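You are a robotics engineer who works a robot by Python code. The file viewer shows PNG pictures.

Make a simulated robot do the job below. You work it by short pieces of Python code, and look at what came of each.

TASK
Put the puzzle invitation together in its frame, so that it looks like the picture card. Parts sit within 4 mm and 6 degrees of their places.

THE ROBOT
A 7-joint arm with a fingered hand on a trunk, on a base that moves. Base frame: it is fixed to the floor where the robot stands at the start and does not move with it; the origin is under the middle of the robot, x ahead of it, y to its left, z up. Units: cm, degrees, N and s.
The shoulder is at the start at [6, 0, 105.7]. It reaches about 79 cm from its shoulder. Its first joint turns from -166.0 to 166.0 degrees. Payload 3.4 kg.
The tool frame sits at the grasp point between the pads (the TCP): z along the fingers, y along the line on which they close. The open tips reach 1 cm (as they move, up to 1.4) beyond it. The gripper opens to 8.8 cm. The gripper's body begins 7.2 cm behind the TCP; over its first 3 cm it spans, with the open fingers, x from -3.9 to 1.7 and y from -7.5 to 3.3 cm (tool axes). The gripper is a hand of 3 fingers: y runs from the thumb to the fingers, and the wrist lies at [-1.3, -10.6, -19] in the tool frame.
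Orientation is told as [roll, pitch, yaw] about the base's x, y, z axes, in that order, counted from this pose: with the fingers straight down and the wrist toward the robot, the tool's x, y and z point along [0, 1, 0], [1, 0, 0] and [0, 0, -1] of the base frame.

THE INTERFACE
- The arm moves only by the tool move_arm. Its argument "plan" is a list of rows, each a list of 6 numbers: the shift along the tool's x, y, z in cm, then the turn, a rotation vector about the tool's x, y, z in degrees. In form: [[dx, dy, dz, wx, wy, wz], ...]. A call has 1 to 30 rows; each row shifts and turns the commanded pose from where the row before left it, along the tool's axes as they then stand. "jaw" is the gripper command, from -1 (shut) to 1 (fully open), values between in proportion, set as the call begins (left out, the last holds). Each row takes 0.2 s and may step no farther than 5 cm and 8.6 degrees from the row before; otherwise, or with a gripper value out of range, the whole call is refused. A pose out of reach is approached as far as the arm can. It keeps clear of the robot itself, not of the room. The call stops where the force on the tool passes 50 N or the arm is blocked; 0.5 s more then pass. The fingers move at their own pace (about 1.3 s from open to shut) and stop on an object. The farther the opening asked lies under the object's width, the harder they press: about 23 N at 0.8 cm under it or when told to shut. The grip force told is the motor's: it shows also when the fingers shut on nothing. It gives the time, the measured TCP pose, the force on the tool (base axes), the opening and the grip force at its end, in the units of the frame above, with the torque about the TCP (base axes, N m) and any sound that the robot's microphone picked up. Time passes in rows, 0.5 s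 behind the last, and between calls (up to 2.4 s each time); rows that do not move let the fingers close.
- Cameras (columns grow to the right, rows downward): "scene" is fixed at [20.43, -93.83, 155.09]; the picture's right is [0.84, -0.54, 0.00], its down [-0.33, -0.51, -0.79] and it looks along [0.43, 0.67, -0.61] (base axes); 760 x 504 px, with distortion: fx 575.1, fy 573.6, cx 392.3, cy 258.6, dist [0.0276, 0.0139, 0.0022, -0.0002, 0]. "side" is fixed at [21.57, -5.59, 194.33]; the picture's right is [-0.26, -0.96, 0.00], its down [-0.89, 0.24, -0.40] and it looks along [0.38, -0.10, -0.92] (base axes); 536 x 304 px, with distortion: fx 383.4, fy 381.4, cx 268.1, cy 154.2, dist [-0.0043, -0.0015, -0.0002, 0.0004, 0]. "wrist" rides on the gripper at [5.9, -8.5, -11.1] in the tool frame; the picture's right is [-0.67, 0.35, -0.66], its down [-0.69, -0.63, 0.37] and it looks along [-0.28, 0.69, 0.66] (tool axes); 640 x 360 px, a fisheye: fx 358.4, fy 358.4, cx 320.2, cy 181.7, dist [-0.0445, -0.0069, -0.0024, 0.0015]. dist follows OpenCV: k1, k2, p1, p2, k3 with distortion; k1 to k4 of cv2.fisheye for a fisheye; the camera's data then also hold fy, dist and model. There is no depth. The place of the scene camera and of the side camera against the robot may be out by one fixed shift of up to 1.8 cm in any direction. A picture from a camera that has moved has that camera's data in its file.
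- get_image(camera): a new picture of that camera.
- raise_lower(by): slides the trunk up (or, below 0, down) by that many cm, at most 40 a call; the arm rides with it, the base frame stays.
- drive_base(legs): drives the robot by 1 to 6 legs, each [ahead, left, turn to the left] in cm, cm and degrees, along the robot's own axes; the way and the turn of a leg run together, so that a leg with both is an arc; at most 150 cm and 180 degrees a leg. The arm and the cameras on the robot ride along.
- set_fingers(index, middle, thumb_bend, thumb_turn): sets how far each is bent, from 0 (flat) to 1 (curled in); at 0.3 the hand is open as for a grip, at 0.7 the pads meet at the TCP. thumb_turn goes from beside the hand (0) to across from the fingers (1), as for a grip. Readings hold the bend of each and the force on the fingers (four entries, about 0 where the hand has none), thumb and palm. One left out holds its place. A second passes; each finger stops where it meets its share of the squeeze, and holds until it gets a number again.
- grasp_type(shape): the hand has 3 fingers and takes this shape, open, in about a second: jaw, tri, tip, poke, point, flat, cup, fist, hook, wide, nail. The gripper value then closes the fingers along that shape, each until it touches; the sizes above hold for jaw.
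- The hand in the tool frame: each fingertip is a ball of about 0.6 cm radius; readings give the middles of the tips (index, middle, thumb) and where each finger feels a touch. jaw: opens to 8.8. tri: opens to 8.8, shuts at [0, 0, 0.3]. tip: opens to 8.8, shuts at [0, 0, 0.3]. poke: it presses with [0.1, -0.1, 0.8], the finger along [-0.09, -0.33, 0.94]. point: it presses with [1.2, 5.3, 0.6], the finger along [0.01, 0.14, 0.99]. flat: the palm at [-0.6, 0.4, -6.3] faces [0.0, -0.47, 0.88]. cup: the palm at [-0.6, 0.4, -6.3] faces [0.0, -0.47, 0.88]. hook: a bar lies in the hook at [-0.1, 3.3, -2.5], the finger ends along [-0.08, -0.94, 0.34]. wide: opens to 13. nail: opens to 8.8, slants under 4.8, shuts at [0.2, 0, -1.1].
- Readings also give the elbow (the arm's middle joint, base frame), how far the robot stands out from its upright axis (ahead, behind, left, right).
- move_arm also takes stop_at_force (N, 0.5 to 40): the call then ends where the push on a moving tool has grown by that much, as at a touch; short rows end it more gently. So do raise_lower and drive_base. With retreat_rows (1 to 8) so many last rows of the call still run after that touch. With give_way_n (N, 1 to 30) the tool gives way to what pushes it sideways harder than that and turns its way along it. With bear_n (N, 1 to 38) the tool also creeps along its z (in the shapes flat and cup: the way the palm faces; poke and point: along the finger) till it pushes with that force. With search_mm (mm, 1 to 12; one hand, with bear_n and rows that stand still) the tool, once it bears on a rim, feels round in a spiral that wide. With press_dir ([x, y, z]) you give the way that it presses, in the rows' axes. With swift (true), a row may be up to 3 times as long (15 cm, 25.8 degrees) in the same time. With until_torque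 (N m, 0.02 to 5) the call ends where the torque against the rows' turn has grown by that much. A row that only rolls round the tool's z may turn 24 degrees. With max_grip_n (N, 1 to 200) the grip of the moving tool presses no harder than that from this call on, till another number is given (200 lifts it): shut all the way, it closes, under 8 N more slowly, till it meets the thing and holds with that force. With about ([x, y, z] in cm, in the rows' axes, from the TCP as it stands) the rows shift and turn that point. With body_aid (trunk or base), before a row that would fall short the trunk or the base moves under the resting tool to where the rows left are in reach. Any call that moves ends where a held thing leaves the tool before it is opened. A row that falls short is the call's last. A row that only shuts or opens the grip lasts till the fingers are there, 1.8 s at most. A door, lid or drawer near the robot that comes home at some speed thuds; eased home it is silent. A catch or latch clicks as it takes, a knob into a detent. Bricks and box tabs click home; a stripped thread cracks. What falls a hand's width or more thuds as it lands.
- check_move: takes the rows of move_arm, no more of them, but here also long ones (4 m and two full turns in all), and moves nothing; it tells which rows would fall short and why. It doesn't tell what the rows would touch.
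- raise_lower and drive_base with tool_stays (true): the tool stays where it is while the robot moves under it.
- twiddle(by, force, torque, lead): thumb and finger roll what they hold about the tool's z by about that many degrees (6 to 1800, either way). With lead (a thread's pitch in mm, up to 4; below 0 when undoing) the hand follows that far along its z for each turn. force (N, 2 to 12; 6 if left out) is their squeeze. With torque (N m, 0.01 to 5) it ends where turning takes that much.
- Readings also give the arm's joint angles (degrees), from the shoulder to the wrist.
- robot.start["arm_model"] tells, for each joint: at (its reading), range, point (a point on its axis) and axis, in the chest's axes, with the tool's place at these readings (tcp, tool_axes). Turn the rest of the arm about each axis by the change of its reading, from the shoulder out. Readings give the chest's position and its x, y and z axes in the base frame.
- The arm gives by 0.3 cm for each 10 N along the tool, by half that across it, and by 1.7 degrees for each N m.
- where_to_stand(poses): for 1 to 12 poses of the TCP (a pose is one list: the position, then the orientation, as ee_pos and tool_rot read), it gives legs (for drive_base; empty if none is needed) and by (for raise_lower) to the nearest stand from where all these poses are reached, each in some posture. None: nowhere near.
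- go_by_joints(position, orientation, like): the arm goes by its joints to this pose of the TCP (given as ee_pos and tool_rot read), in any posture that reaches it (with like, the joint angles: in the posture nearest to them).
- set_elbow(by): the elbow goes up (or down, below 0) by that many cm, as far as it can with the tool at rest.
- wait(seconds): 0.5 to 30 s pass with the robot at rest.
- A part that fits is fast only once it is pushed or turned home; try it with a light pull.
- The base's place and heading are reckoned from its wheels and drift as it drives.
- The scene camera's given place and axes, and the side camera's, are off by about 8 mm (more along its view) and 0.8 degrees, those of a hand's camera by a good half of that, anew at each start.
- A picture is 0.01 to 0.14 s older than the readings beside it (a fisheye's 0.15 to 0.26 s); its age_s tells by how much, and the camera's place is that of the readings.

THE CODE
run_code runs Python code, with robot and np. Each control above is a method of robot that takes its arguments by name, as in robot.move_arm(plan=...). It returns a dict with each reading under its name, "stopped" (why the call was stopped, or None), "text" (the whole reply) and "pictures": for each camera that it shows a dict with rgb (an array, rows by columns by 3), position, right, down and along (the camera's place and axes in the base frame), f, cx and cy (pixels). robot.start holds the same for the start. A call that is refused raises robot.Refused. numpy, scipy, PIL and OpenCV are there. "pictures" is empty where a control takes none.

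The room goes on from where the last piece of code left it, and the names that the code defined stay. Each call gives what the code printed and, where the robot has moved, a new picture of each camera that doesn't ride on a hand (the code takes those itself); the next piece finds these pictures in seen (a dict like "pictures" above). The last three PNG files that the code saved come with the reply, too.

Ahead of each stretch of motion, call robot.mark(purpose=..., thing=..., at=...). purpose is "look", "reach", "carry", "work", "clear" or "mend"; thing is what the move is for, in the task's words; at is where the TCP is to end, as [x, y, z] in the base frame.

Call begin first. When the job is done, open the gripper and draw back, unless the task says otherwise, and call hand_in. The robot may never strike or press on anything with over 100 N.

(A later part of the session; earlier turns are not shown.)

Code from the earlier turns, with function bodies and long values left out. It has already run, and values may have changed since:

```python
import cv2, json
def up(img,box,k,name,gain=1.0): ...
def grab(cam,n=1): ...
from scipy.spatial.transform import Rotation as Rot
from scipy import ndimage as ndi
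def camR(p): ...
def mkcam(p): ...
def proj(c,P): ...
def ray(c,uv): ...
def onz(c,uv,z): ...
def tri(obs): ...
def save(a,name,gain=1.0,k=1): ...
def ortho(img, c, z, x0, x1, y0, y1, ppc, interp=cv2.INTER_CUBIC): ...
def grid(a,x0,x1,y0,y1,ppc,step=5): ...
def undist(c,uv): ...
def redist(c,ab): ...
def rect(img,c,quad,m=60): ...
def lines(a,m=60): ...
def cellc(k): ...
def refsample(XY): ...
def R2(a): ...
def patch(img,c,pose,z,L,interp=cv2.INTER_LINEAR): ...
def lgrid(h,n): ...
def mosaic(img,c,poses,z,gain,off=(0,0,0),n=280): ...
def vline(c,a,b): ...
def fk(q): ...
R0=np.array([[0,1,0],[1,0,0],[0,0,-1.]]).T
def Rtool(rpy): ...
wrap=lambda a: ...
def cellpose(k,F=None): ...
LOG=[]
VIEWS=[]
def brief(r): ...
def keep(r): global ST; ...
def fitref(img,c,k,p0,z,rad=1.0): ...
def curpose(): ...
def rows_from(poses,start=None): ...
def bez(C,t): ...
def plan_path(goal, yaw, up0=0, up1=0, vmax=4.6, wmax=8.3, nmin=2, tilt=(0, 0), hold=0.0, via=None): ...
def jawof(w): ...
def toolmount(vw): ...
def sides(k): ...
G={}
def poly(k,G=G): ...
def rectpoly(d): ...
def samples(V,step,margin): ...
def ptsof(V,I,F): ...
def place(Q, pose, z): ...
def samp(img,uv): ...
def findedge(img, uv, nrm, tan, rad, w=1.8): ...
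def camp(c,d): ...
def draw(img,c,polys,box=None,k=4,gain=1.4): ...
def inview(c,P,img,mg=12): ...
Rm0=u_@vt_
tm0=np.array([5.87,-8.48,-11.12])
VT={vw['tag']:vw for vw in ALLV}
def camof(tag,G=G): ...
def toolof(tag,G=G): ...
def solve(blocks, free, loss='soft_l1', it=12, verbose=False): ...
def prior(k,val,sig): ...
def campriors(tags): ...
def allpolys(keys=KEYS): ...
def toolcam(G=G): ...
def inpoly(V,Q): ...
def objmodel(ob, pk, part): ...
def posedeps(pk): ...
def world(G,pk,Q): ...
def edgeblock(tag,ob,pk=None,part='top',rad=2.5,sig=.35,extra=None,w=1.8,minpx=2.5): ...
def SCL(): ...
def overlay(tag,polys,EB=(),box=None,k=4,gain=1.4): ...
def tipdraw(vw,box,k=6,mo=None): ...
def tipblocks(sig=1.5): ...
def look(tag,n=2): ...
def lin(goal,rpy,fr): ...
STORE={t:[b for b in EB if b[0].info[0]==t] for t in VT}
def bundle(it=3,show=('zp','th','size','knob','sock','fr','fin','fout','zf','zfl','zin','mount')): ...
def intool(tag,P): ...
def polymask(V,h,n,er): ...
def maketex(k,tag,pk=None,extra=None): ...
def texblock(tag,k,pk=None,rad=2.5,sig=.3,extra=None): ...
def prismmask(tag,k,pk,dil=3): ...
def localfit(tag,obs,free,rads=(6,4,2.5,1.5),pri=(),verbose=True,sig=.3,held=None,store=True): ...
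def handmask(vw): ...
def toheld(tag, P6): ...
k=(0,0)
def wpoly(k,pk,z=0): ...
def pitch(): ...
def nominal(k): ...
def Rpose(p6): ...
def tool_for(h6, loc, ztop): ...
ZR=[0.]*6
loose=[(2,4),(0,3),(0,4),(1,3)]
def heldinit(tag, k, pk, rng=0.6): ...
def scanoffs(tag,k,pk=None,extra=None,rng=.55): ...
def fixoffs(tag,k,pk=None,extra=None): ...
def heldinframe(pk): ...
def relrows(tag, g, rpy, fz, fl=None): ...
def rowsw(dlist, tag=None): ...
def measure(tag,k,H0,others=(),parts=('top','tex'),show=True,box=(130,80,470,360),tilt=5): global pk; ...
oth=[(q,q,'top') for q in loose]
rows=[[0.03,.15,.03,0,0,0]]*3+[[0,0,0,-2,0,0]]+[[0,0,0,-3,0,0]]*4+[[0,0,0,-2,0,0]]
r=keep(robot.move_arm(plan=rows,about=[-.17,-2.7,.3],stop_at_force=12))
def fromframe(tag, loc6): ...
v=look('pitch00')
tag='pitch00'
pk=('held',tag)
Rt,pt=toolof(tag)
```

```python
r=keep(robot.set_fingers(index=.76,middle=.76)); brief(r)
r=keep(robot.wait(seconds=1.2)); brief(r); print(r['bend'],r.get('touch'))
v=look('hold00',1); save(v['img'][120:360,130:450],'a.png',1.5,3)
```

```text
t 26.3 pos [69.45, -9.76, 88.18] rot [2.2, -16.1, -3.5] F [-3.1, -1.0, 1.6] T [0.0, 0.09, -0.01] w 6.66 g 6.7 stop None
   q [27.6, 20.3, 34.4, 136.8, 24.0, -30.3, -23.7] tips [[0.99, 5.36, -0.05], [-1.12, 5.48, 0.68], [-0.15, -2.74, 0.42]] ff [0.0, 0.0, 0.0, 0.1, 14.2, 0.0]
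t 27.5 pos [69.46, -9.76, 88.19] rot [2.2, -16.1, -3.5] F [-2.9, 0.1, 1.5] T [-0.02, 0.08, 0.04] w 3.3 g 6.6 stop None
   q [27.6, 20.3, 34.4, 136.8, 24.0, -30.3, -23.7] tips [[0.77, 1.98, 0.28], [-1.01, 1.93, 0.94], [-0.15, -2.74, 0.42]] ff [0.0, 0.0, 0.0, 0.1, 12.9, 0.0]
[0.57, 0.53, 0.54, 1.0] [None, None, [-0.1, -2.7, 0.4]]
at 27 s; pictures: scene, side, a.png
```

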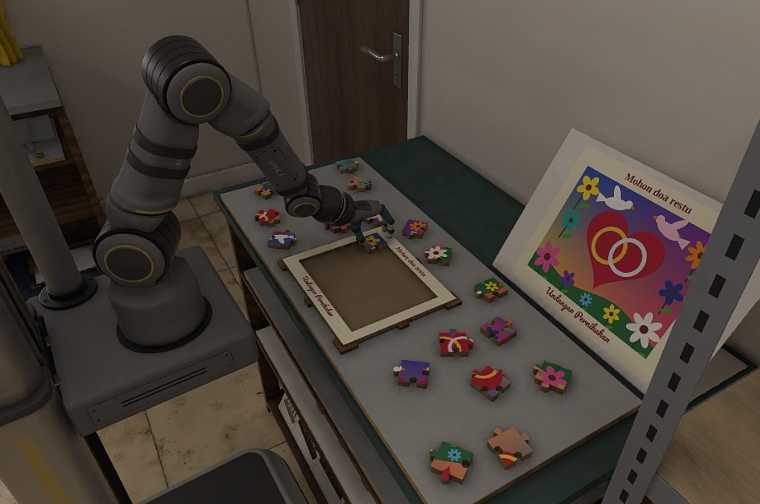

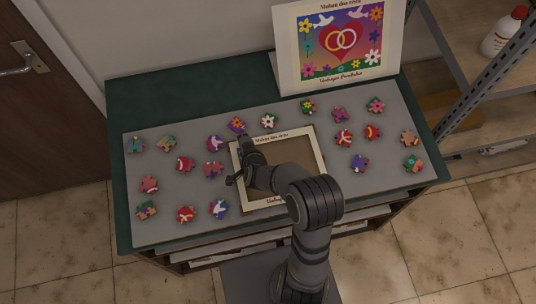

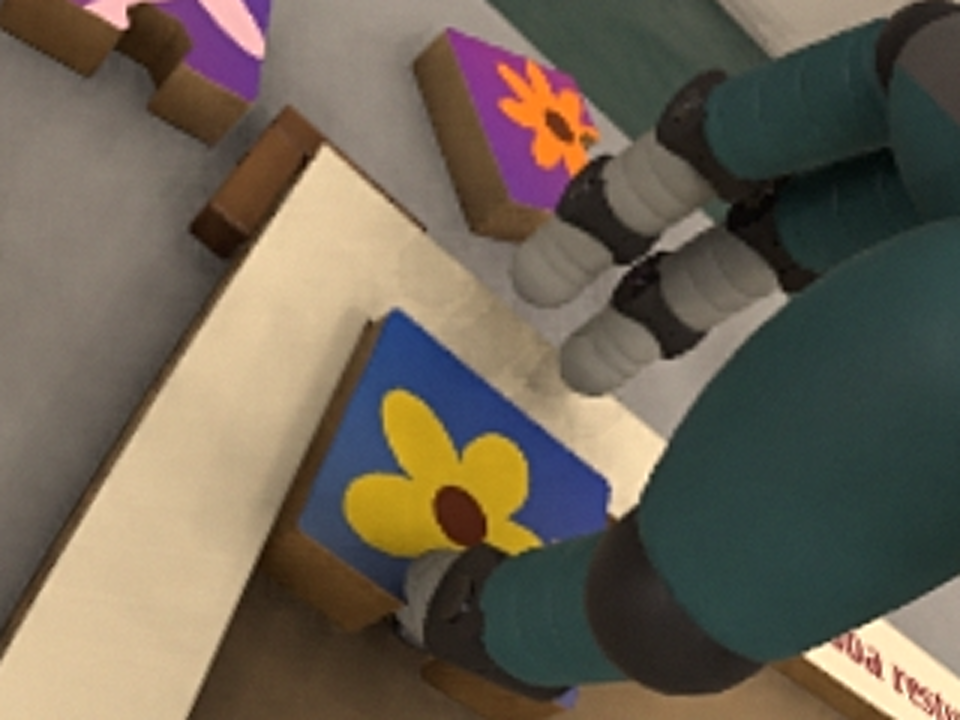

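```python
r=keep(robot.wait(seconds=1.0)); brief(r); print(r['bend'],r.get('touch'))
v=look('hold00b',1); save(v['img'][120:360,130:450],'a.png',1.5,3)
```

```text
t 28.5 pos [69.45, -9.89, 88.23] rot [2.2, -16.3, -3.5] F [0.5, 1.2, 2.3] T [0.03, 0.04, 0.02] w 1.36 g 8.6 stop None
   q [27.6, 20.3, 34.4, 136.7, 24.0, -30.3, -23.8] tips [[0.43, -0.23, -0.38], [-0.9, 0.93, 0.71], [-0.04, -2.91, 0.32]] ff [0.1, 5.1, 0.1, 0.0, 11.7, 0.0]
[0.74, 0.64, 0.53, 1.0] [None, [-1.19, 0.73, 1.32], [-0.04, -2.9, 0.27]]
at 28 s; pictures: scene, side, a.png
```

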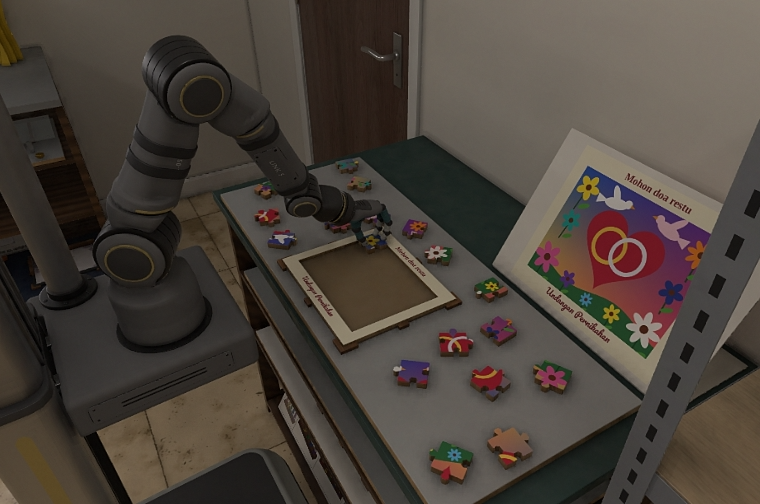

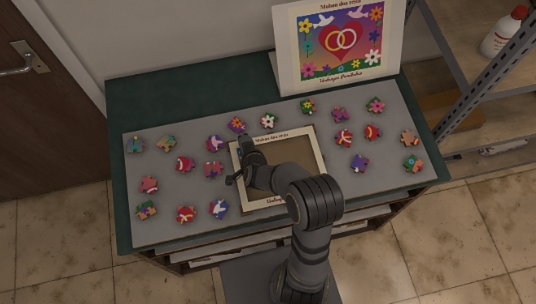

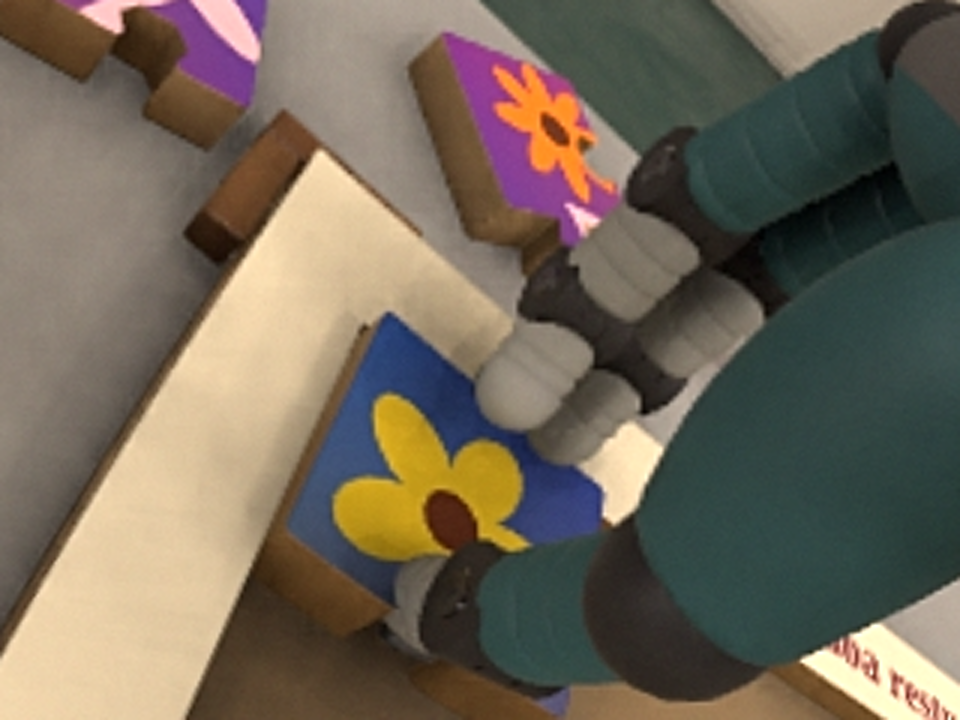

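```python
rows=[[0,0,0.03,1.5,0,0]]*8
r=keep(robot.move_arm(plan=rows,about=[-.04,-2.9,.3],stop_at_force=9)); brief(r); print(r['bend'],r.get('touch'))
v=look('hold00c',1); a=v['img'][120:360,130:450]
if r['force'][2]>5:
    r=keep(robot.set_fingers(thumb_bend=.4)); brief(r); print(r['bend'],r.get('touch'))
    v=look('hold00d',1); a=np.hstack([a,v['img'][120:360,130:450]])
save(a,'a.png',1.5,2.5)
```

```text
t 30.1 pos [69.73, -9.88, 88.19] rot [2.0, -12.0, -3.2] F [-0.8, -0.3, 3.7] T [-0.02, 0.0, 0.06] w 1.26 g 6.3 stop stopped in row 6: the force on the tool changed by as much as was asked; the commanded pose now lies on the row's line, as far along as the tool got
   q [25.0, 19.2, 31.7, 133.5, 30.3, -22.7, -29.2] tips [[0.39, -0.56, -0.4], [-0.96, 0.72, 0.51], [0.0, -3.13, 0.36]] ff [0.1, 4.2, 0.0, 0.0, 8.3, 0.0]
[0.76, 0.66, 0.51, 1.0] [None, [-1.12, 0.53, 1.23], [0.05, -3.02, 0.36]]
at 30 s; pictures: scene, side, a.png
```

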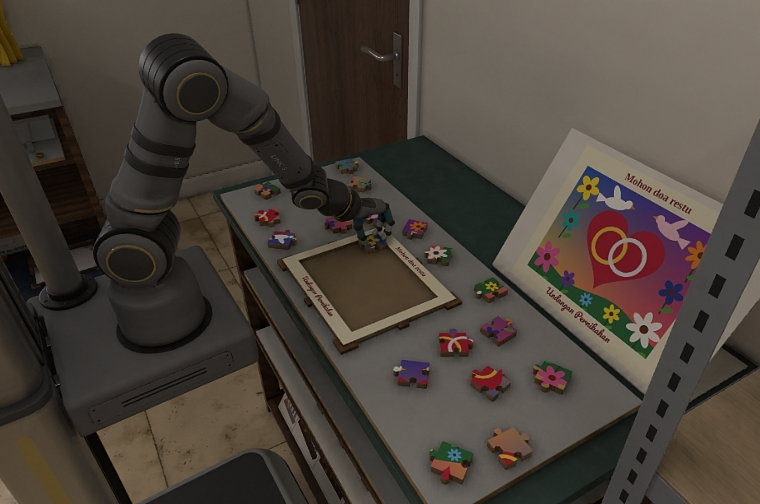

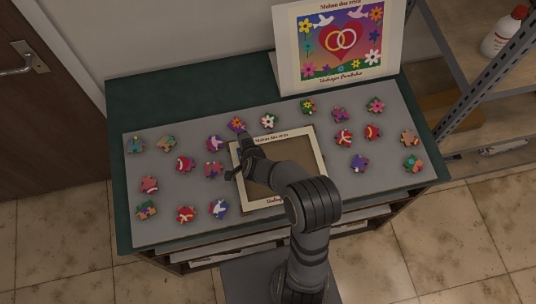

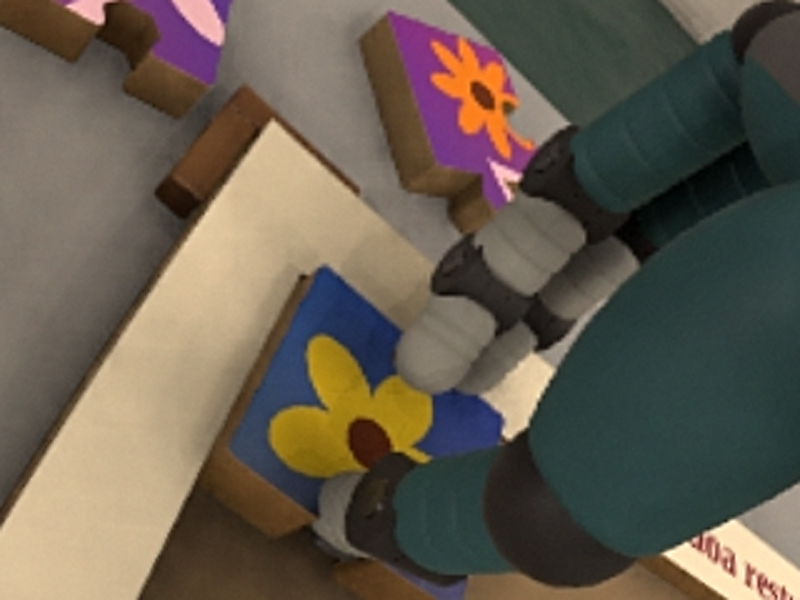

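```python
rows=[[0,-.02,0.02,1.5,0,0]]*8
r=keep(robot.move_arm(plan=rows,about=[0,-3.0,.3],stop_at_force=22)); brief(r); print(r['bend'],r.get('touch'))
v=look('hold00e',1); a=v['img'][120:360,130:450]
save(a,'a.png',1.5,3)
```

```text
t 32.4 pos [69.97, -9.95, 88.25] rot [1.7, -2.1, -2.6] F [1.2, 0.9, 3.0] T [-0.04, -0.02, 0.05] w 0.9 g 2.5 stop stopped in row 8: the force on the tool changed by as much as was asked; the commanded pose now lies on the row's line, as far along as the tool got
   q [-0.1, 17.3, 4.8, 125.9, 64.5, -4.8, -58.7] tips [[0.39, -0.56, -0.4], [-0.99, 0.51, 0.5], [0.04, -2.8, 0.24]] ff [0.1, 4.3, 0.0, 0.0, 0.3, 0.1]
[0.76, 0.69, 0.54, 1.0] [None, [-1.1, 0.46, 1.07], [0.12, -2.81, 1.05]]
at 32 s; pictures: scene, side, a.png
```

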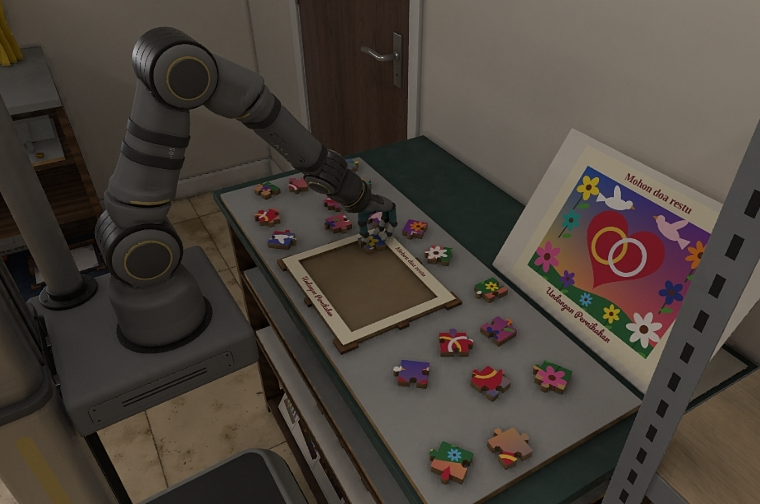

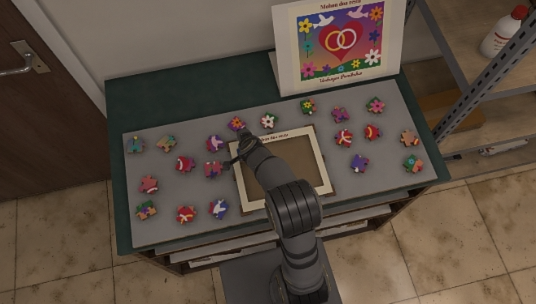

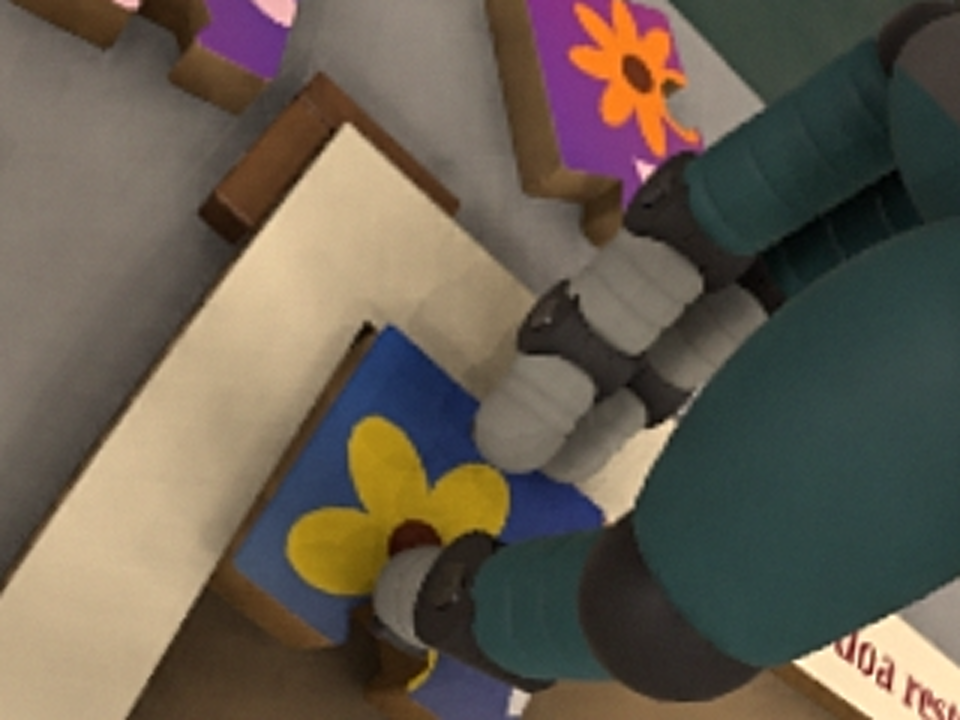

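```python
tag='hold00e'; pk=('held',tag)
localfit(tag,oth,[],rads=(8,6,4,2))
fr0=G['fr'].copy(); G[pk]=fromframe(tag,[6.6,9.12,0,87.33])
sd=localfit(tag,[(k,pk,'top'),(k,pk,'tex'),('fin',None,'top'),('fout',None,'top')]+oth,[pk,'fr'],held=(k,pk),pri=[prior(pk,G[pk],[.5,.5,5,.5,5,5])],store=False)
print('in frame',np.round(heldinframe(pk),3),'cam',np.round(G['cam',tag],2))
print('frame corner shift',place(np.array([8.7,11.4]),G['fr'],0)-place(np.array([8.7,11.4]),fr0,0),G['fr']-fr0)
save(overlay(tag,[(wpoly(k,pk),(0,255,0))]+allpolys(loose),(),(0,0,470,360),3),'a.png')
G['fr']=fr0
for t in['hov00','low00','rel00b','floor00','corner00','pitch00']:
    keepc=G['cam',t].copy(); B=[b for b in STORE[t] if b[0].info[1]!=(0,0)]
    solve(B+campriors([t]),[('cam',t),'fr']); print(t,np.round(place(np.array([8.7,11.4]),G['fr'],0)-place(np.array([8.7,11.4]),fr0,0),3),np.round(G['fr'][2]-fr0[2],2))
    G['fr']=fr0.copy(); G['cam',t]=keepc
```

```text
rms 0.6222774473493138 n 486 it 3
rms 0.518032928215519 n 789 it 2
in frame [ 6.416  9.14  -1.975 87.321 -0.055  0.424] cam [ 0.08 -0.09  0.02 -0.26  0.31  0.07]
frame corner shift [-0.00027687  0.01014658  0.        ] [0.00050198 0.00950523 0.00403104]
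hov00 [-0.001  0.001  0.   ] 0.0
low00 [-0.003 -0.001  0.   ] -0.02
rel00b [-0.01  -0.001  0.   ] -0.04
floor00 [-0.007 -0.006  0.   ] -0.02
corner00 [0.013 0.004 0.   ] -0.06
pitch00 [ 0.042 -0.002  0.   ] 0.03
at 32 s; pictures: a.png
```

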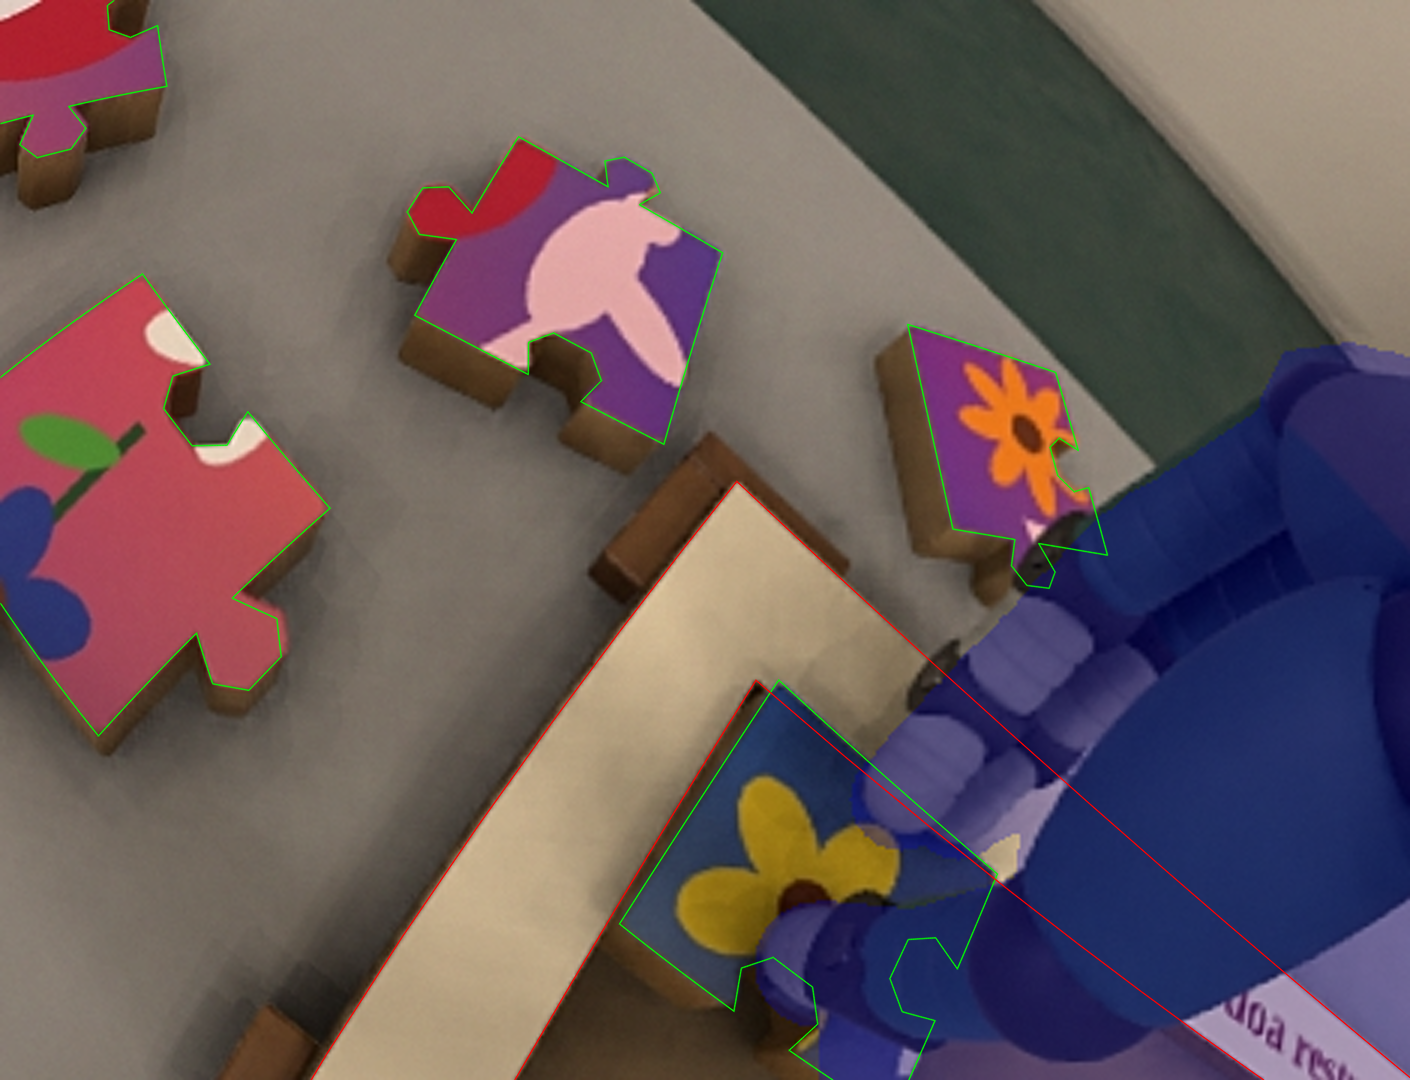

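```python
for t in list(VT)[3:]:
    if t in('rel00','hold00','hold00b','hold00c'): continue
    c=VT[t]['cam']; Rt=c['R']@Rm0.T; pt=c['t']-Rt@tm0; R,p=toolof(t); st=VT[t]['st']
    print(t.ljust(9),'read',st['ee_pos'],st['tool_rot'],'cam-read',np.round(pt-st['ee_pos'],2),'vis',np.round(p,2),np.round(Rot.from_matrix(R@R0.T).as_euler('xyz',degrees=True),2),'vis-read',np.round(p-st['ee_pos'],2),'chest',st['chest position'])
    Pq,Rq,_=fk(np.array(st['joint angles'])); print('          fk-vis',np.round(Pq+[20.33,-13.8,105.6]-p,2))
print(LOG[-1]['text'])
```

```text
drive     read [43.02, -44.63, 115.25] [0.0, -0.1, 0.0] cam-read [ 0.08  0.11 -0.07] vis [ 43.05 -44.53 115.19] [ 0.01 -0.08  0.12] vis-read [ 0.03  0.1  -0.06] chest [20.28, -13.79, 105.57]
          fk-vis [ 0.06  0.02 -0.03]
hover00   read [54.94, -50.17, 91.39] [0.0, -0.3, 27.2] cam-read [-0.   -0.01 -0.05] vis [ 55.05 -50.17  91.29] [ 0.07 -0.32 27.3 ] vis-read [ 0.11 -0.   -0.1 ] chest [20.3, -13.81, 105.55]
          fk-vis [-0.11  0.07 -0.  ]
pre00     read [55.6, -50.11, 87.06] [-0.2, 0.2, 27.2] cam-read [ 0.17 -0.   -0.02] vis [ 55.69 -50.05  87.09] [-0.19  0.1  27.27] vis-read [0.09 0.06 0.03] chest [20.31, -13.81, 105.55]
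          fk-vis [ 0.01  0.03 -0.05]
grip00    read [55.66, -50.11, 86.83] [-0.2, 0.2, 27.2] cam-read [ 0.1   0.09 -0.02] vis [ 55.77 -50.06  86.82] [-0.23  0.13 27.27] vis-read [ 0.11  0.05 -0.01] chest [20.31, -13.81, 105.55]
          fk-vis [-0.04  0.07  0.01]
hov00     read [69.32, -10.2, 88.6] [-0.2, 0.8, -2.2] cam-read [-0.03 -0.01 -0.03] vis [ 69.3  -10.24  88.58] [-0.31  0.92 -2.22] vis-read [-0.02 -0.04 -0.02] chest [20.44, -13.82, 105.54]
          fk-vis [-0.02  0.07 -0.06]
low00     read [68.66, -10.32, 88.0] [2.0, -0.3, -3.3] cam-read [-0.06  0.19 -0.11] vis [ 68.61 -10.4   88.02] [ 1.88 -0.13 -3.13] vis-read [-0.05 -0.08  0.02] chest [20.35, -13.79, 105.74]
          fk-vis [-0.07  0.17 -0.25]
rel00b    read [68.64, -10.28, 88.0] [2.0, -0.3, -3.2] cam-read [-0.06  0.19 -0.12] vis [ 68.58 -10.36  87.99] [ 1.88 -0.09 -3.09] vis-read [-0.06 -0.08 -0.01] chest [20.35, -13.79, 105.74]
          fk-vis [-0.05  0.21 -0.22]
floor00   read [68.82, -10.04, 87.36] [2.0, -0.2, -3.2] cam-read [-0.1  -0.03 -0.03] vis [ 68.82 -10.17  87.42] [ 1.85 -0.08 -3.09] vis-read [ 0.   -0.13  0.06] chest [20.33, -13.78, 105.74]
          fk-vis [-0.06  0.19 -0.22]
corner00  read [69.17, -9.93, 87.36] [2.0, -0.2, -3.2] cam-read [0.09 0.23 0.06] vis [ 69.13 -10.02  87.43] [ 1.96 -0.04 -3.06] vis-read [-0.04 -0.09  0.07] chest [20.32, -13.79, 105.74]
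          fk-vis [ 0.1   0.13 -0.21]
pitch00   read [69.5, -9.74, 88.18] [2.2, -16.2, -3.6] cam-read [ 0.09 -0.1  -0.1 ] vis [69.49 -9.97 88.12] [  1.9  -15.9   -3.47] vis-read [-0.01 -0.23 -0.06] chest [20.32, -13.8, 105.73]
          fk-vis [-0.07  0.21 -0.21]
hold00e   read [69.97, -9.95, 88.25] [1.7, -2.1, -2.6] cam-read [ 0.02 -0.03 -0.01] vis [ 70.07 -10.07  88.26] [ 1.34 -1.74 -2.51] vis-read [ 0.1  -0.12  0.01] chest [20.34, -13.79, 105.69]
          fk-vis [-0.12  0.19 -0.18]
time: 32.4
ee_pos: [69.97, -9.95, 88.25]
tool_rot: [1.7, -2.1, -2.6]
force: [1.2, 0.9, 3.0]
ft_torque: [-0.04, -0.02, 0.05]
width: 0.9
grip_force: 2.5
shape: fingers
bend: [0.76, 0.69, 0.54, 1.0]
finger forces: [0.1, 4.3, 0.0, 0.0, 0.3, 0.1]
fingertips: [[0.39, -0.56, -0.4], [-0.99, 0.51, 0.5], [0.04, -2.8, 0.24]]
touch: [-, [-1.1, 0.46, 1.07], [0.12, -2.81, 1.05]]
joint angles: [-0.1, 17.3, 4.8, 125.9, 64.5, -4.8, -58.7]
elbow: [37.36, -13.48, 129.3]
joints allow a turn about the tool's z of: [0.0, 0.0]
trunk travel left (down, up): [-53.1, 5.9]
robot x, y, heading: [20.37, -13.91, 0.1]
stands out: [53.3, 26.7, 27.9, 27.9]
chest position: [20.34, -13.79, 105.69]
chest axes: [[1.0, -0.0006, 0.0004], [0.0006, 1.0, -0.0006], [-0.0004, 0.0006, 1.0]]
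stopped in row 8: the force on the tool changed by as much as was asked; the commanded pose now lies on the row's line, as far along as the tool got
at 32 s; pictures: none, as the robot has not moved
```

```python
def campriors(tags):
    B=[]
    for t in tags:
        if t in('scene','side','start'):
            B.append(prior(('cam',t),np.zeros(6),{'scene':[1.5]*3+[.8]*3,'side':[1.5]*3+[.8]*3,'start':[.4,.4,.1,.15,.15,.4]}[t]))
        else: B.append(prior(('cam',t),readprior(t),[.08]*3+[.15]*3))
    return B
def readprior(t):
    c=VT[t]['cam']; st=VT[t]['st']; Rt=c['R']@Rm0.T; pt=c['t']-Rt@tm0
    return .65*np.r_[np.array(st['ee_pos'])-pt,Rot.from_matrix(Rtool(st['tool_rot'])@Rt.T).as_rotvec(degrees=True)]
def look(tag,n=2):
    assert tag not in VT
    grab('wrist',1); p=grab('wrist',n); v=dict(tag=tag,img=p['rgb'],cam=mkcam(p),st=ST); VIEWS.append(v); VT[tag]=v; G['cam',tag]=readprior(tag); v['hm']=handmask(v); return v
PLACED={(0,0):np.array([6.416,9.14,-1.975])}; G['in',(0,0)]=PLACED[(0,0)].copy()
def grasp_local(k,psi):
    # TCP position and yaw in the piece's own coordinates, and the width held
    S={nm:(np.array(n,float),np.array(t,float),sg,e) for nm,n,t,sg,e in sides(k)}
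    fs,ts={0:('T','B'),90:('L','R'),-90:('R','L'),180:('B','T')}[psi]
    y=R2(psi)@[1,0]; x=R2(psi)@[0,1]; h=abs(y)@G['size']/2
    def off(sd): return (abs(S[sd][1])@x)*G[S[sd][3]][0] if S[sd][2] else None
    assert S[ts][2]>=0 and S[fs][2]<=0,'thumb on socket or fingers on knob'
    yt=-h-(.95 if S[ts][2] else 0); yf=h; xt=off(ts); xf=off(fs); xf=None if xf is None else xf+.2
    if xt is None and xf is None: xt=xf=.1
    elif xt is None: xt=xf
    elif xf is None: xf=xt
    dyaw=.5*np.degrees(np.arctan2(xf-xt,yf-yt))
    return x*(xt+xf)/2+y*((yt+yf)/2+.12),psi+dyaw,yf-yt
def grasp_world(k,psi,depth=.12):
    q,a,w=grasp_local(k,psi); p=place(q,G[k],G['zp'][0]-depth+.27); return p,wrap(G[k][2]+a),w
robot.mark(purpose='clear',thing='puzzle piece (top left corner)',at=[70,-10,90])
r=keep(robot.move_arm(plan=[[0,0,-.6,0,0,0],[0,0,-1.2,0,0,0]])); brief(r)
k=(0,1); g,yaw,w=grasp_world(k,-90); print(g,yaw,w)
rows=plan_path(g+[0,0,3.2],yaw,4,4); c=robot.check_move(plan=rows); print(len(rows),c['text'])
print({a:b for a,b in c.items() if a not in('pictures','text')})
```

```text
t 33.4 pos [69.88, -10.03, 88.93] rot [1.9, -1.3, -2.9] F [-0.4, 0.2, 0.5] T [-0.03, 0.01, 0.02] w 0.66 g 0.1 stop stopped in row 2: the held thing left the tool; the commanded pose is now the measured one
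   q [-22.7, 16.9, -19.5, 125.7, 82.7, 1.6, -72.7] tips [[0.39, -0.56, -0.4], [-0.99, 0.51, 0.5], [0.08, -2.49, 0.26]] ff [0.1, 0.0, 0.0, 0.0, 0.0, 0.1]
[53.81486083  1.32365997 86.92345366] 136.54451722446953 5.488172390307394
19 every row is in reach
fingertips at the last pose, as now bent (base frame): [[53.8, 0.7, 90.6], [54.1, 2.4, 89.7], [55.5, -0.5, 89.9]]
{'stopped': None, 'every row is in reach': '', 'fingertips at the last pose, as now bent (base frame)': [[53.8, 0.7, 90.6], [54.1, 2.4, 89.7], [55.5, -0.5, 89.9]]}
at 33 s; pictures: scene, side
```

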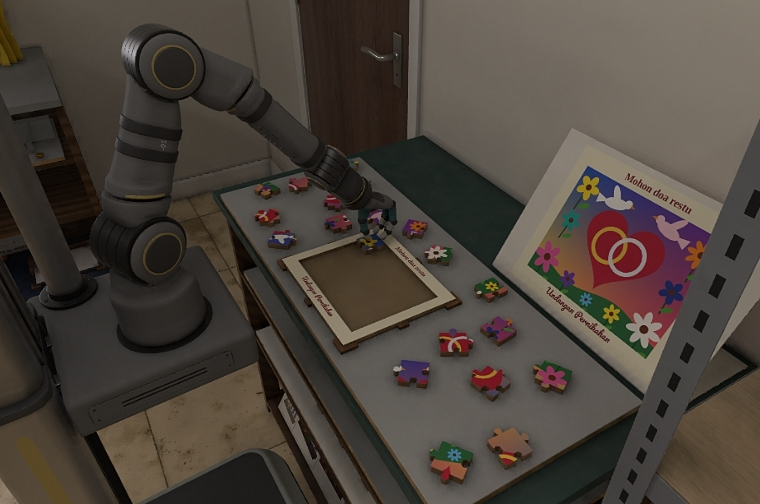

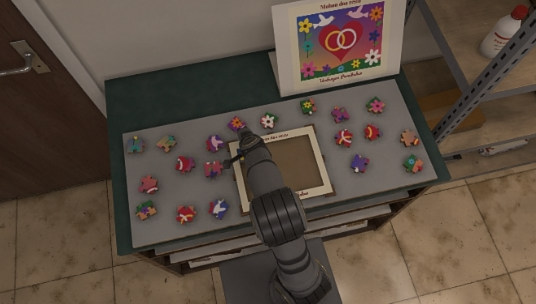

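```python
def inobs(keys,parts=('top','tex')): return [(q,('in',q),p) for q in keys for p in parts]
FROB=[('fin',None,'top'),('fout',None,'top')]
tag='left00'; v=look(tag)
localfit(tag,FROB+oth,[],rads=(6,4,2))
sd=localfit(tag,FROB+oth+inobs([(0,0)]),[('in',(0,0))]); print(G['in',(0,0)],sd['in',(0,0)])
robot.mark(purpose='reach',thing='puzzle piece (white bird)',at=(g+[0,0,3.2]).tolist())
r=keep(robot.move_arm(plan=rows+[ZR],jaw=jawof(7.6))); brief(r); print(r['shape'],r['bend'])
tag='h01'; v=look(tag); save(overlay(tag,allpolys([(0,1),(2,2),(2,4),(1,3),(3,1),(2,3)])[:-2],(),None,2),'w.png')
```

```text
rms 0.6266476447765377 n 712 it 2
rms 0.5850486314115932 n 887 it 2
[ 6.07579804  9.09147061 -3.18772747] [0.00312771 0.00233301 0.06165444]
t 37.9 pos [53.55, 1.18, 90.04] rot [0.3, 0.0, 136.4] F [-0.7, 1.0, -0.3] T [0.01, 0.0, -0.02] w 7.59 g 0.0 stop None
   q [-24.1, 21.7, -11.5, 114.3, 36.1, 71.8, -143.9] tips [[0.5, 4.28, 0.22], [-1.03, 4.32, 0.38], [-0.02, -4.48, 0.26]] ff [0.1, 0.1, 0.0, 0.1, 0.0, 0.0]
jaw [0.36, 0.36, 0.33, 0.98]
at 38 s; pictures: scene, side, w.png
```

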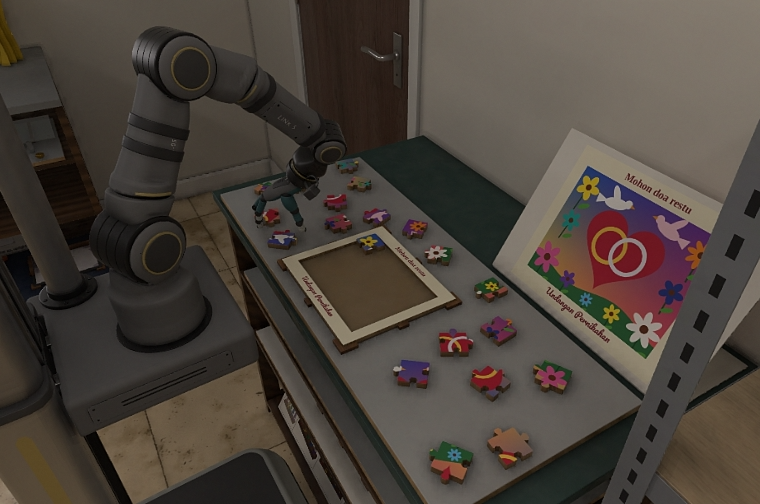

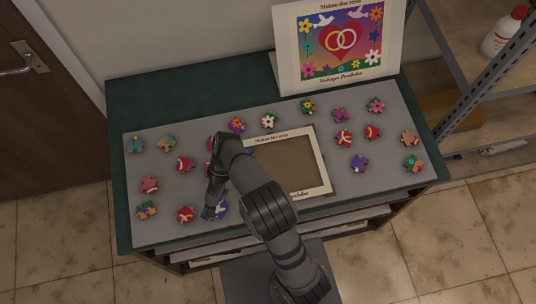

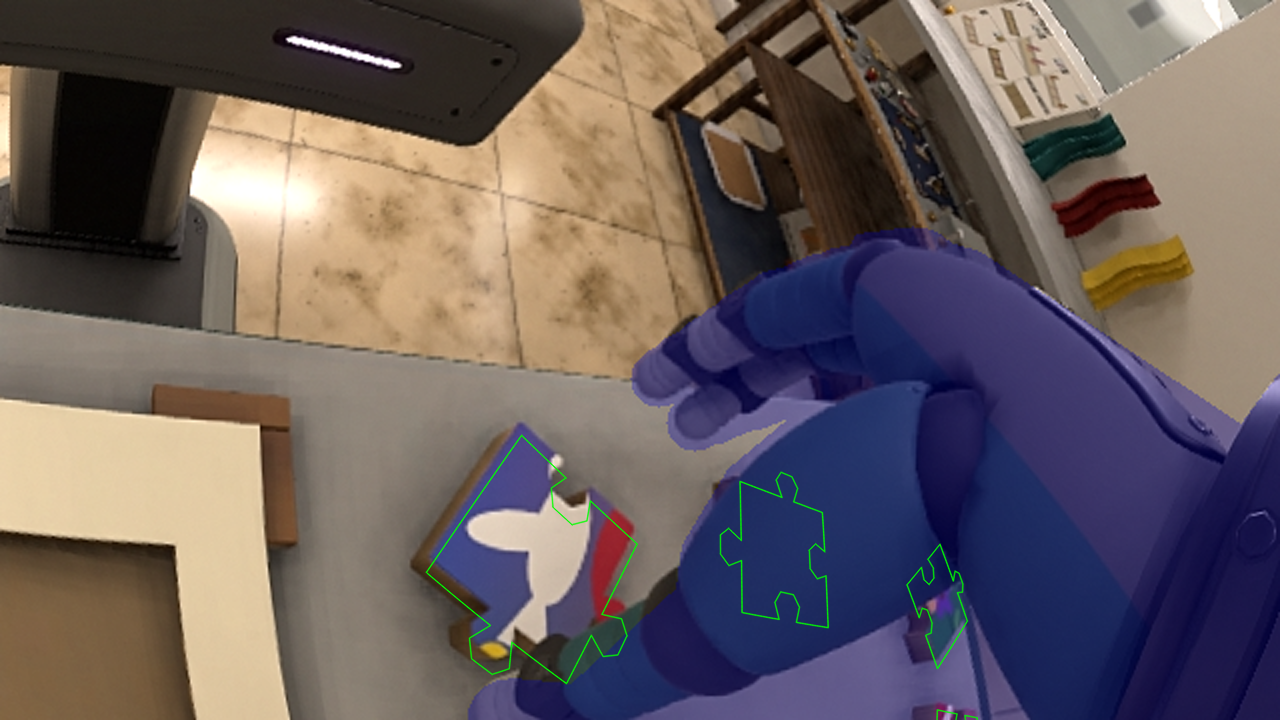

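```python
def handmask(vw):
    M=np.zeros(vw['img'].shape[:2],np.uint8)
    if vw['cam']['model']!='fisheye': return vw.get('mask',M)
    cv2.fillPoly(M,[np.array([(322,360),(318,305),(336,284),(341,268),(364,232),(400,203),(406,190),(420,133),(428,117),(450,114),(490,126),(620,212),(640,186),(640,360)])],1)
    c=toolcam(); tips=np.array(vw['st']['fingertips'])
    def cap(a,b,ra,rb,mg=2):
        for f in np.linspace(0,1,14):
            p=a+(b-a)*f; uv=proj(c,p); cv2.circle(M,(int(round(uv[0])),int(round(uv[1]))),int(358*(ra+(rb-ra)*f)/np.linalg.norm(p-c['t'])+mg),1,-1)
    for t in tips[:2]:
        pip=np.array([t[0],2.4+t[1]*.45,-3.6]); cap(t,pip,.62,.85); cap(pip,np.array([t[0],2.8,-7.]),.85,.9)
    t=tips[2]; u=proj(c,t); cv2.circle(M,(int(u[0]-1),int(u[1]+2)),21,1,-1)
    cv2.fillPoly(M,[np.array([(u[0],u[1]-19),(u[0]+12,u[1]-THB[0]),(u[0]+35,u[1]-THB[1]),(340,280),(340,360),(u[0],360)]).astype(np.int32)],1)
    return M
THB=[36,42]
VT[tag]['hm']=handmask(VT[tag])
def coarse(tag,obs,rng=.6):
    # slide the camera until the frame/piece outlines sit on edges
    vw=VT[tag]; g=np.linalg.norm(np.stack([ndi.gaussian_filter(vw['img'],(1.5,1.5,0),order=o) for o in((1,0,0),(0,1,0))],-1).reshape(360,640,6),axis=2); g=np.sqrt(g)
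    P=[]
    for ob,pk_,part in obs:
        if part!='top': continue
        pf,wf,_=objmodel(ob,pk_ or ob,part); V=pf(G); P.append(wf(G,ptsof(V,*samples(V,.15,.05))[0]))
    P=np.concatenate(P); c=camof(tag); uv=proj(c,P); iu=np.clip(uv.round().astype(int),0,[639,359]); P=P[(uv>12).all(1)&(uv<[628,348]).all(1)&(vw['hm'][iu[:,1],iu[:,0]]==0)&((P-c['t'])@c['R'][:,2]>0)]
    best=max((samp(g[...,None],proj(c,P-[a,b,0])).mean(),a,b) for a in np.arange(-rng,rng+.01,.05) for b in np.arange(-rng,rng+.01,.05))
    G['cam',tag][:2]+=best[1:]; return np.round(best,2)
obs=FROB+[(k,k,'top')]
print(coarse(tag,obs))
sd=localfit(tag,obs,[k],rads=(4,2.5,1.5),pri=[prior(k,G[k],[.1,.1,1])]); print(G['cam',tag]-readprior(tag),fixoffs(tag,k))
sd=localfit(tag,obs+[(k,k,'bot')],[k],rads=(2.5,1.5),pri=[prior(k,G[k],[.1,.1,1])])
for t in('corner00','pitch00','left00'): STORE[t]=[b for b in STORE[t] if t=='left00' and b[0].info[1]!=(0,0)]
sd=bundle()
for t in VT:
    if STORE.get(t) and t not in('scene','side'): print(t,np.round(G['cam',t]-readprior(t),2))
save(np.hstack([overlay(tag,allpolys([k]),STORE[tag],(60,160,400,360),3),cv2.resize(np.clip(v['img'][160:360,200:400]*1.4,0,255).astype(np.uint8),None,fx=3,fy=3,interpolation=cv2.INTER_CUBIC)]),'a.png')
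```

```text
[ 5.06  0.4  -0.05]
rms 0.5016659980779054 n 336 it 2
[ 0.39873924 -0.05283436  0.00760165 -0.07325424 -0.20053626  0.09614887] {('v', 0, 0): (-0.08, -0.09, 2.34), ('v', 0, 1): (0.1, 0.11, 2.81)}
rms 0.5023382401121889 n 358 it 1
rms 0.448318189415411 n 10574 it 2
zp [86.801] [0.089]
th [1.181] [0.003]
size [4.347 4.538] [0.003 0.003]
knob [0.34  0.629 0.563 0.339 0.946] [0.005 0.004 0.007 0.008 0.002]
sock [0.46  0.644 0.549 0.342 0.946] [0.004 0.003 0.007 0.007 0.002]
fr [ 61.506 -18.903  -2.07 ] [0.043 0.038 0.067]
fin [17.576 22.986] [0.019 0.023]
fout [22.733 26.963] [0.021 0.024]
zf [86.788] [0.089]
mount [-0.044  0.643  0.031 -0.349  0.255 -0.285] [0.041 0.043 0.086 0.046 0.046 0.078]
start [ 0.02 -0.01  0.04 -0.   -0.06 -0.05]
drive [-0.    0.03 -0.03  0.09 -0.01  0.01]
hover00 [ 0.07  0.03 -0.16  0.23 -0.04  0.03]
pre00 [-0.01  0.08 -0.04  0.24 -0.11 -0.03]
grip00 [ 0.04  0.05 -0.07  0.14 -0.12 -0.05]
hov00 [-0.04  0.02 -0.08 -0.04  0.02 -0.11]
low00 [-0.06 -0.09 -0.01 -0.07  0.04  0.04]
rel00b [-0.07 -0.08 -0.04 -0.07  0.08  0.  ]
floor00 [ 0.01 -0.06 -0.01 -0.03 -0.   -0.06]
hold00e [ 0.07 -0.05 -0.04 -0.24  0.27  0.01]
left00 [-0.09  0.06  0.57 -0.01  0.11  0.17]
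h01 [ 0.09  0.02 -0.07 -0.03 -0.06  0.  ]
at 38 s; pictures: a.png
```

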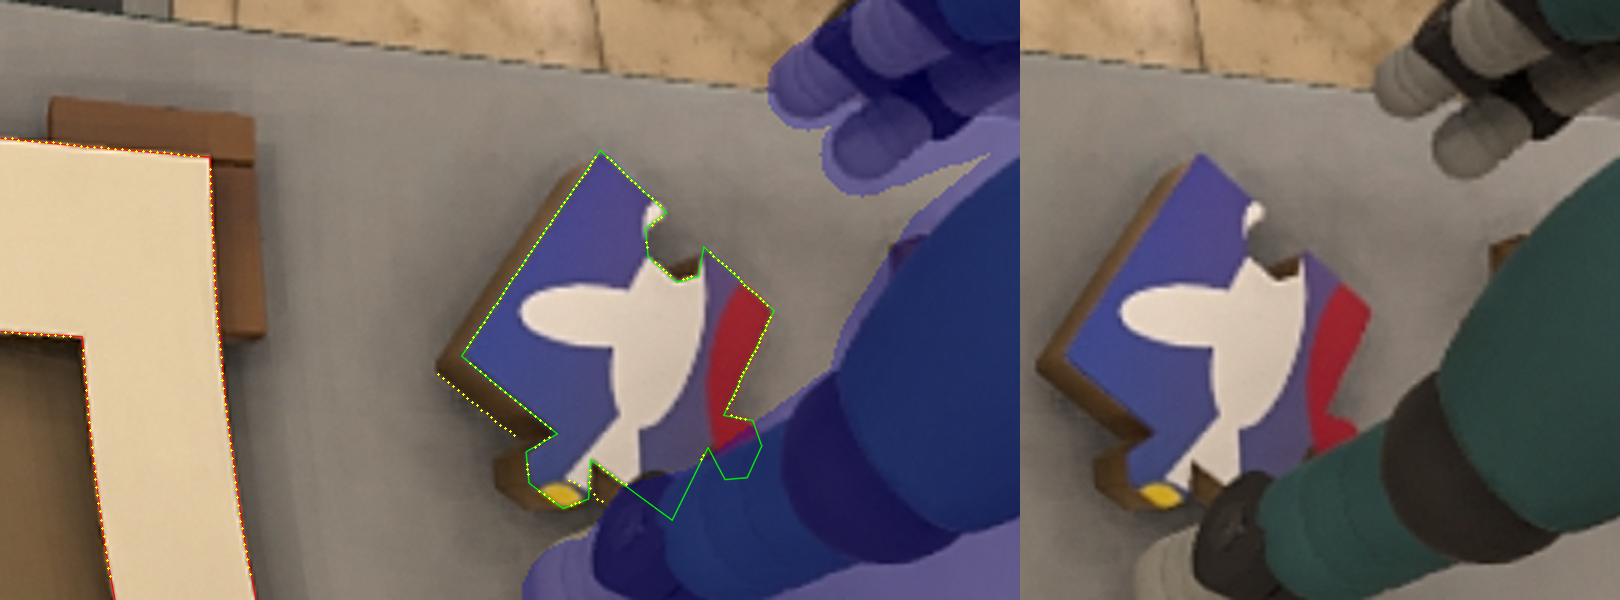

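```python
def readprior(t):
    c=VT[t]['cam']; st=VT[t]['st']; Rt=c['R']@Rm0.T; pt=c['t']-Rt@tm0; d=np.array(st['ee_pos'])-pt
    if np.linalg.norm(d)>.4: return np.zeros(6)
    return .65*np.r_[d,Rot.from_matrix(Rtool(st['tool_rot'])@Rt.T).as_rotvec(degrees=True)]
print(maketex(k,tag))
g,yaw,w=grasp_world(k,-90); print(g,yaw,toolof(tag)[1])
robot.mark(purpose='reach',thing='puzzle piece (white bird)',at=g.tolist())
rows=relrows(tag,g,[0,0,yaw],[.25,.6,.88,1],[.5,.9,1,1])
r=keep(robot.move_arm(plan=rows,jaw=jawof(w+1.4))); brief(r)
tag='p01'; v=look(tag)
obs=FROB+[(k,k,'top'),(k,k,'tex'),(k,k,'bot')]
sd=localfit(tag,obs,[],rads=(5,3,1.5)); R,p=toolof(tag); print('err in tool axes',np.round((p-g)@R,3),np.round(Rot.from_matrix(R@R0.T).as_euler('xyz',degrees=True),2))
save(overlay(tag,allpolys([k]),STORE[tag],(160,160,400,360),4),'a.png')
```

```text
130
[53.64920047  1.3737398  86.95127835] 137.9209781929634 [53.63631024  1.24721059 89.98691611]
t 39.2 pos [53.68, 1.44, 86.99] rot [-0.1, -0.4, 137.9] F [-0.6, 1.0, 0.2] T [-0.03, 0.01, -0.04] w 6.71 g 0.2 stop None
   q [-23.1, 26.9, -10.2, 113.7, 37.4, 68.8, -148.0] tips [[0.51, 4.03, 0.37], [-0.89, 4.06, 0.32], [0.05, -4.09, 0.16]] ff [0.1, 0.1, 0.1, 0.0, 0.0, 0.0]
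rms 0.40016139054234284 n 451 it 1
err in tool axes [-0.148 -0.086 -0.05 ] [ -0.06  -0.46 137.95]
at 39 s; pictures: scene, side, a.png
```

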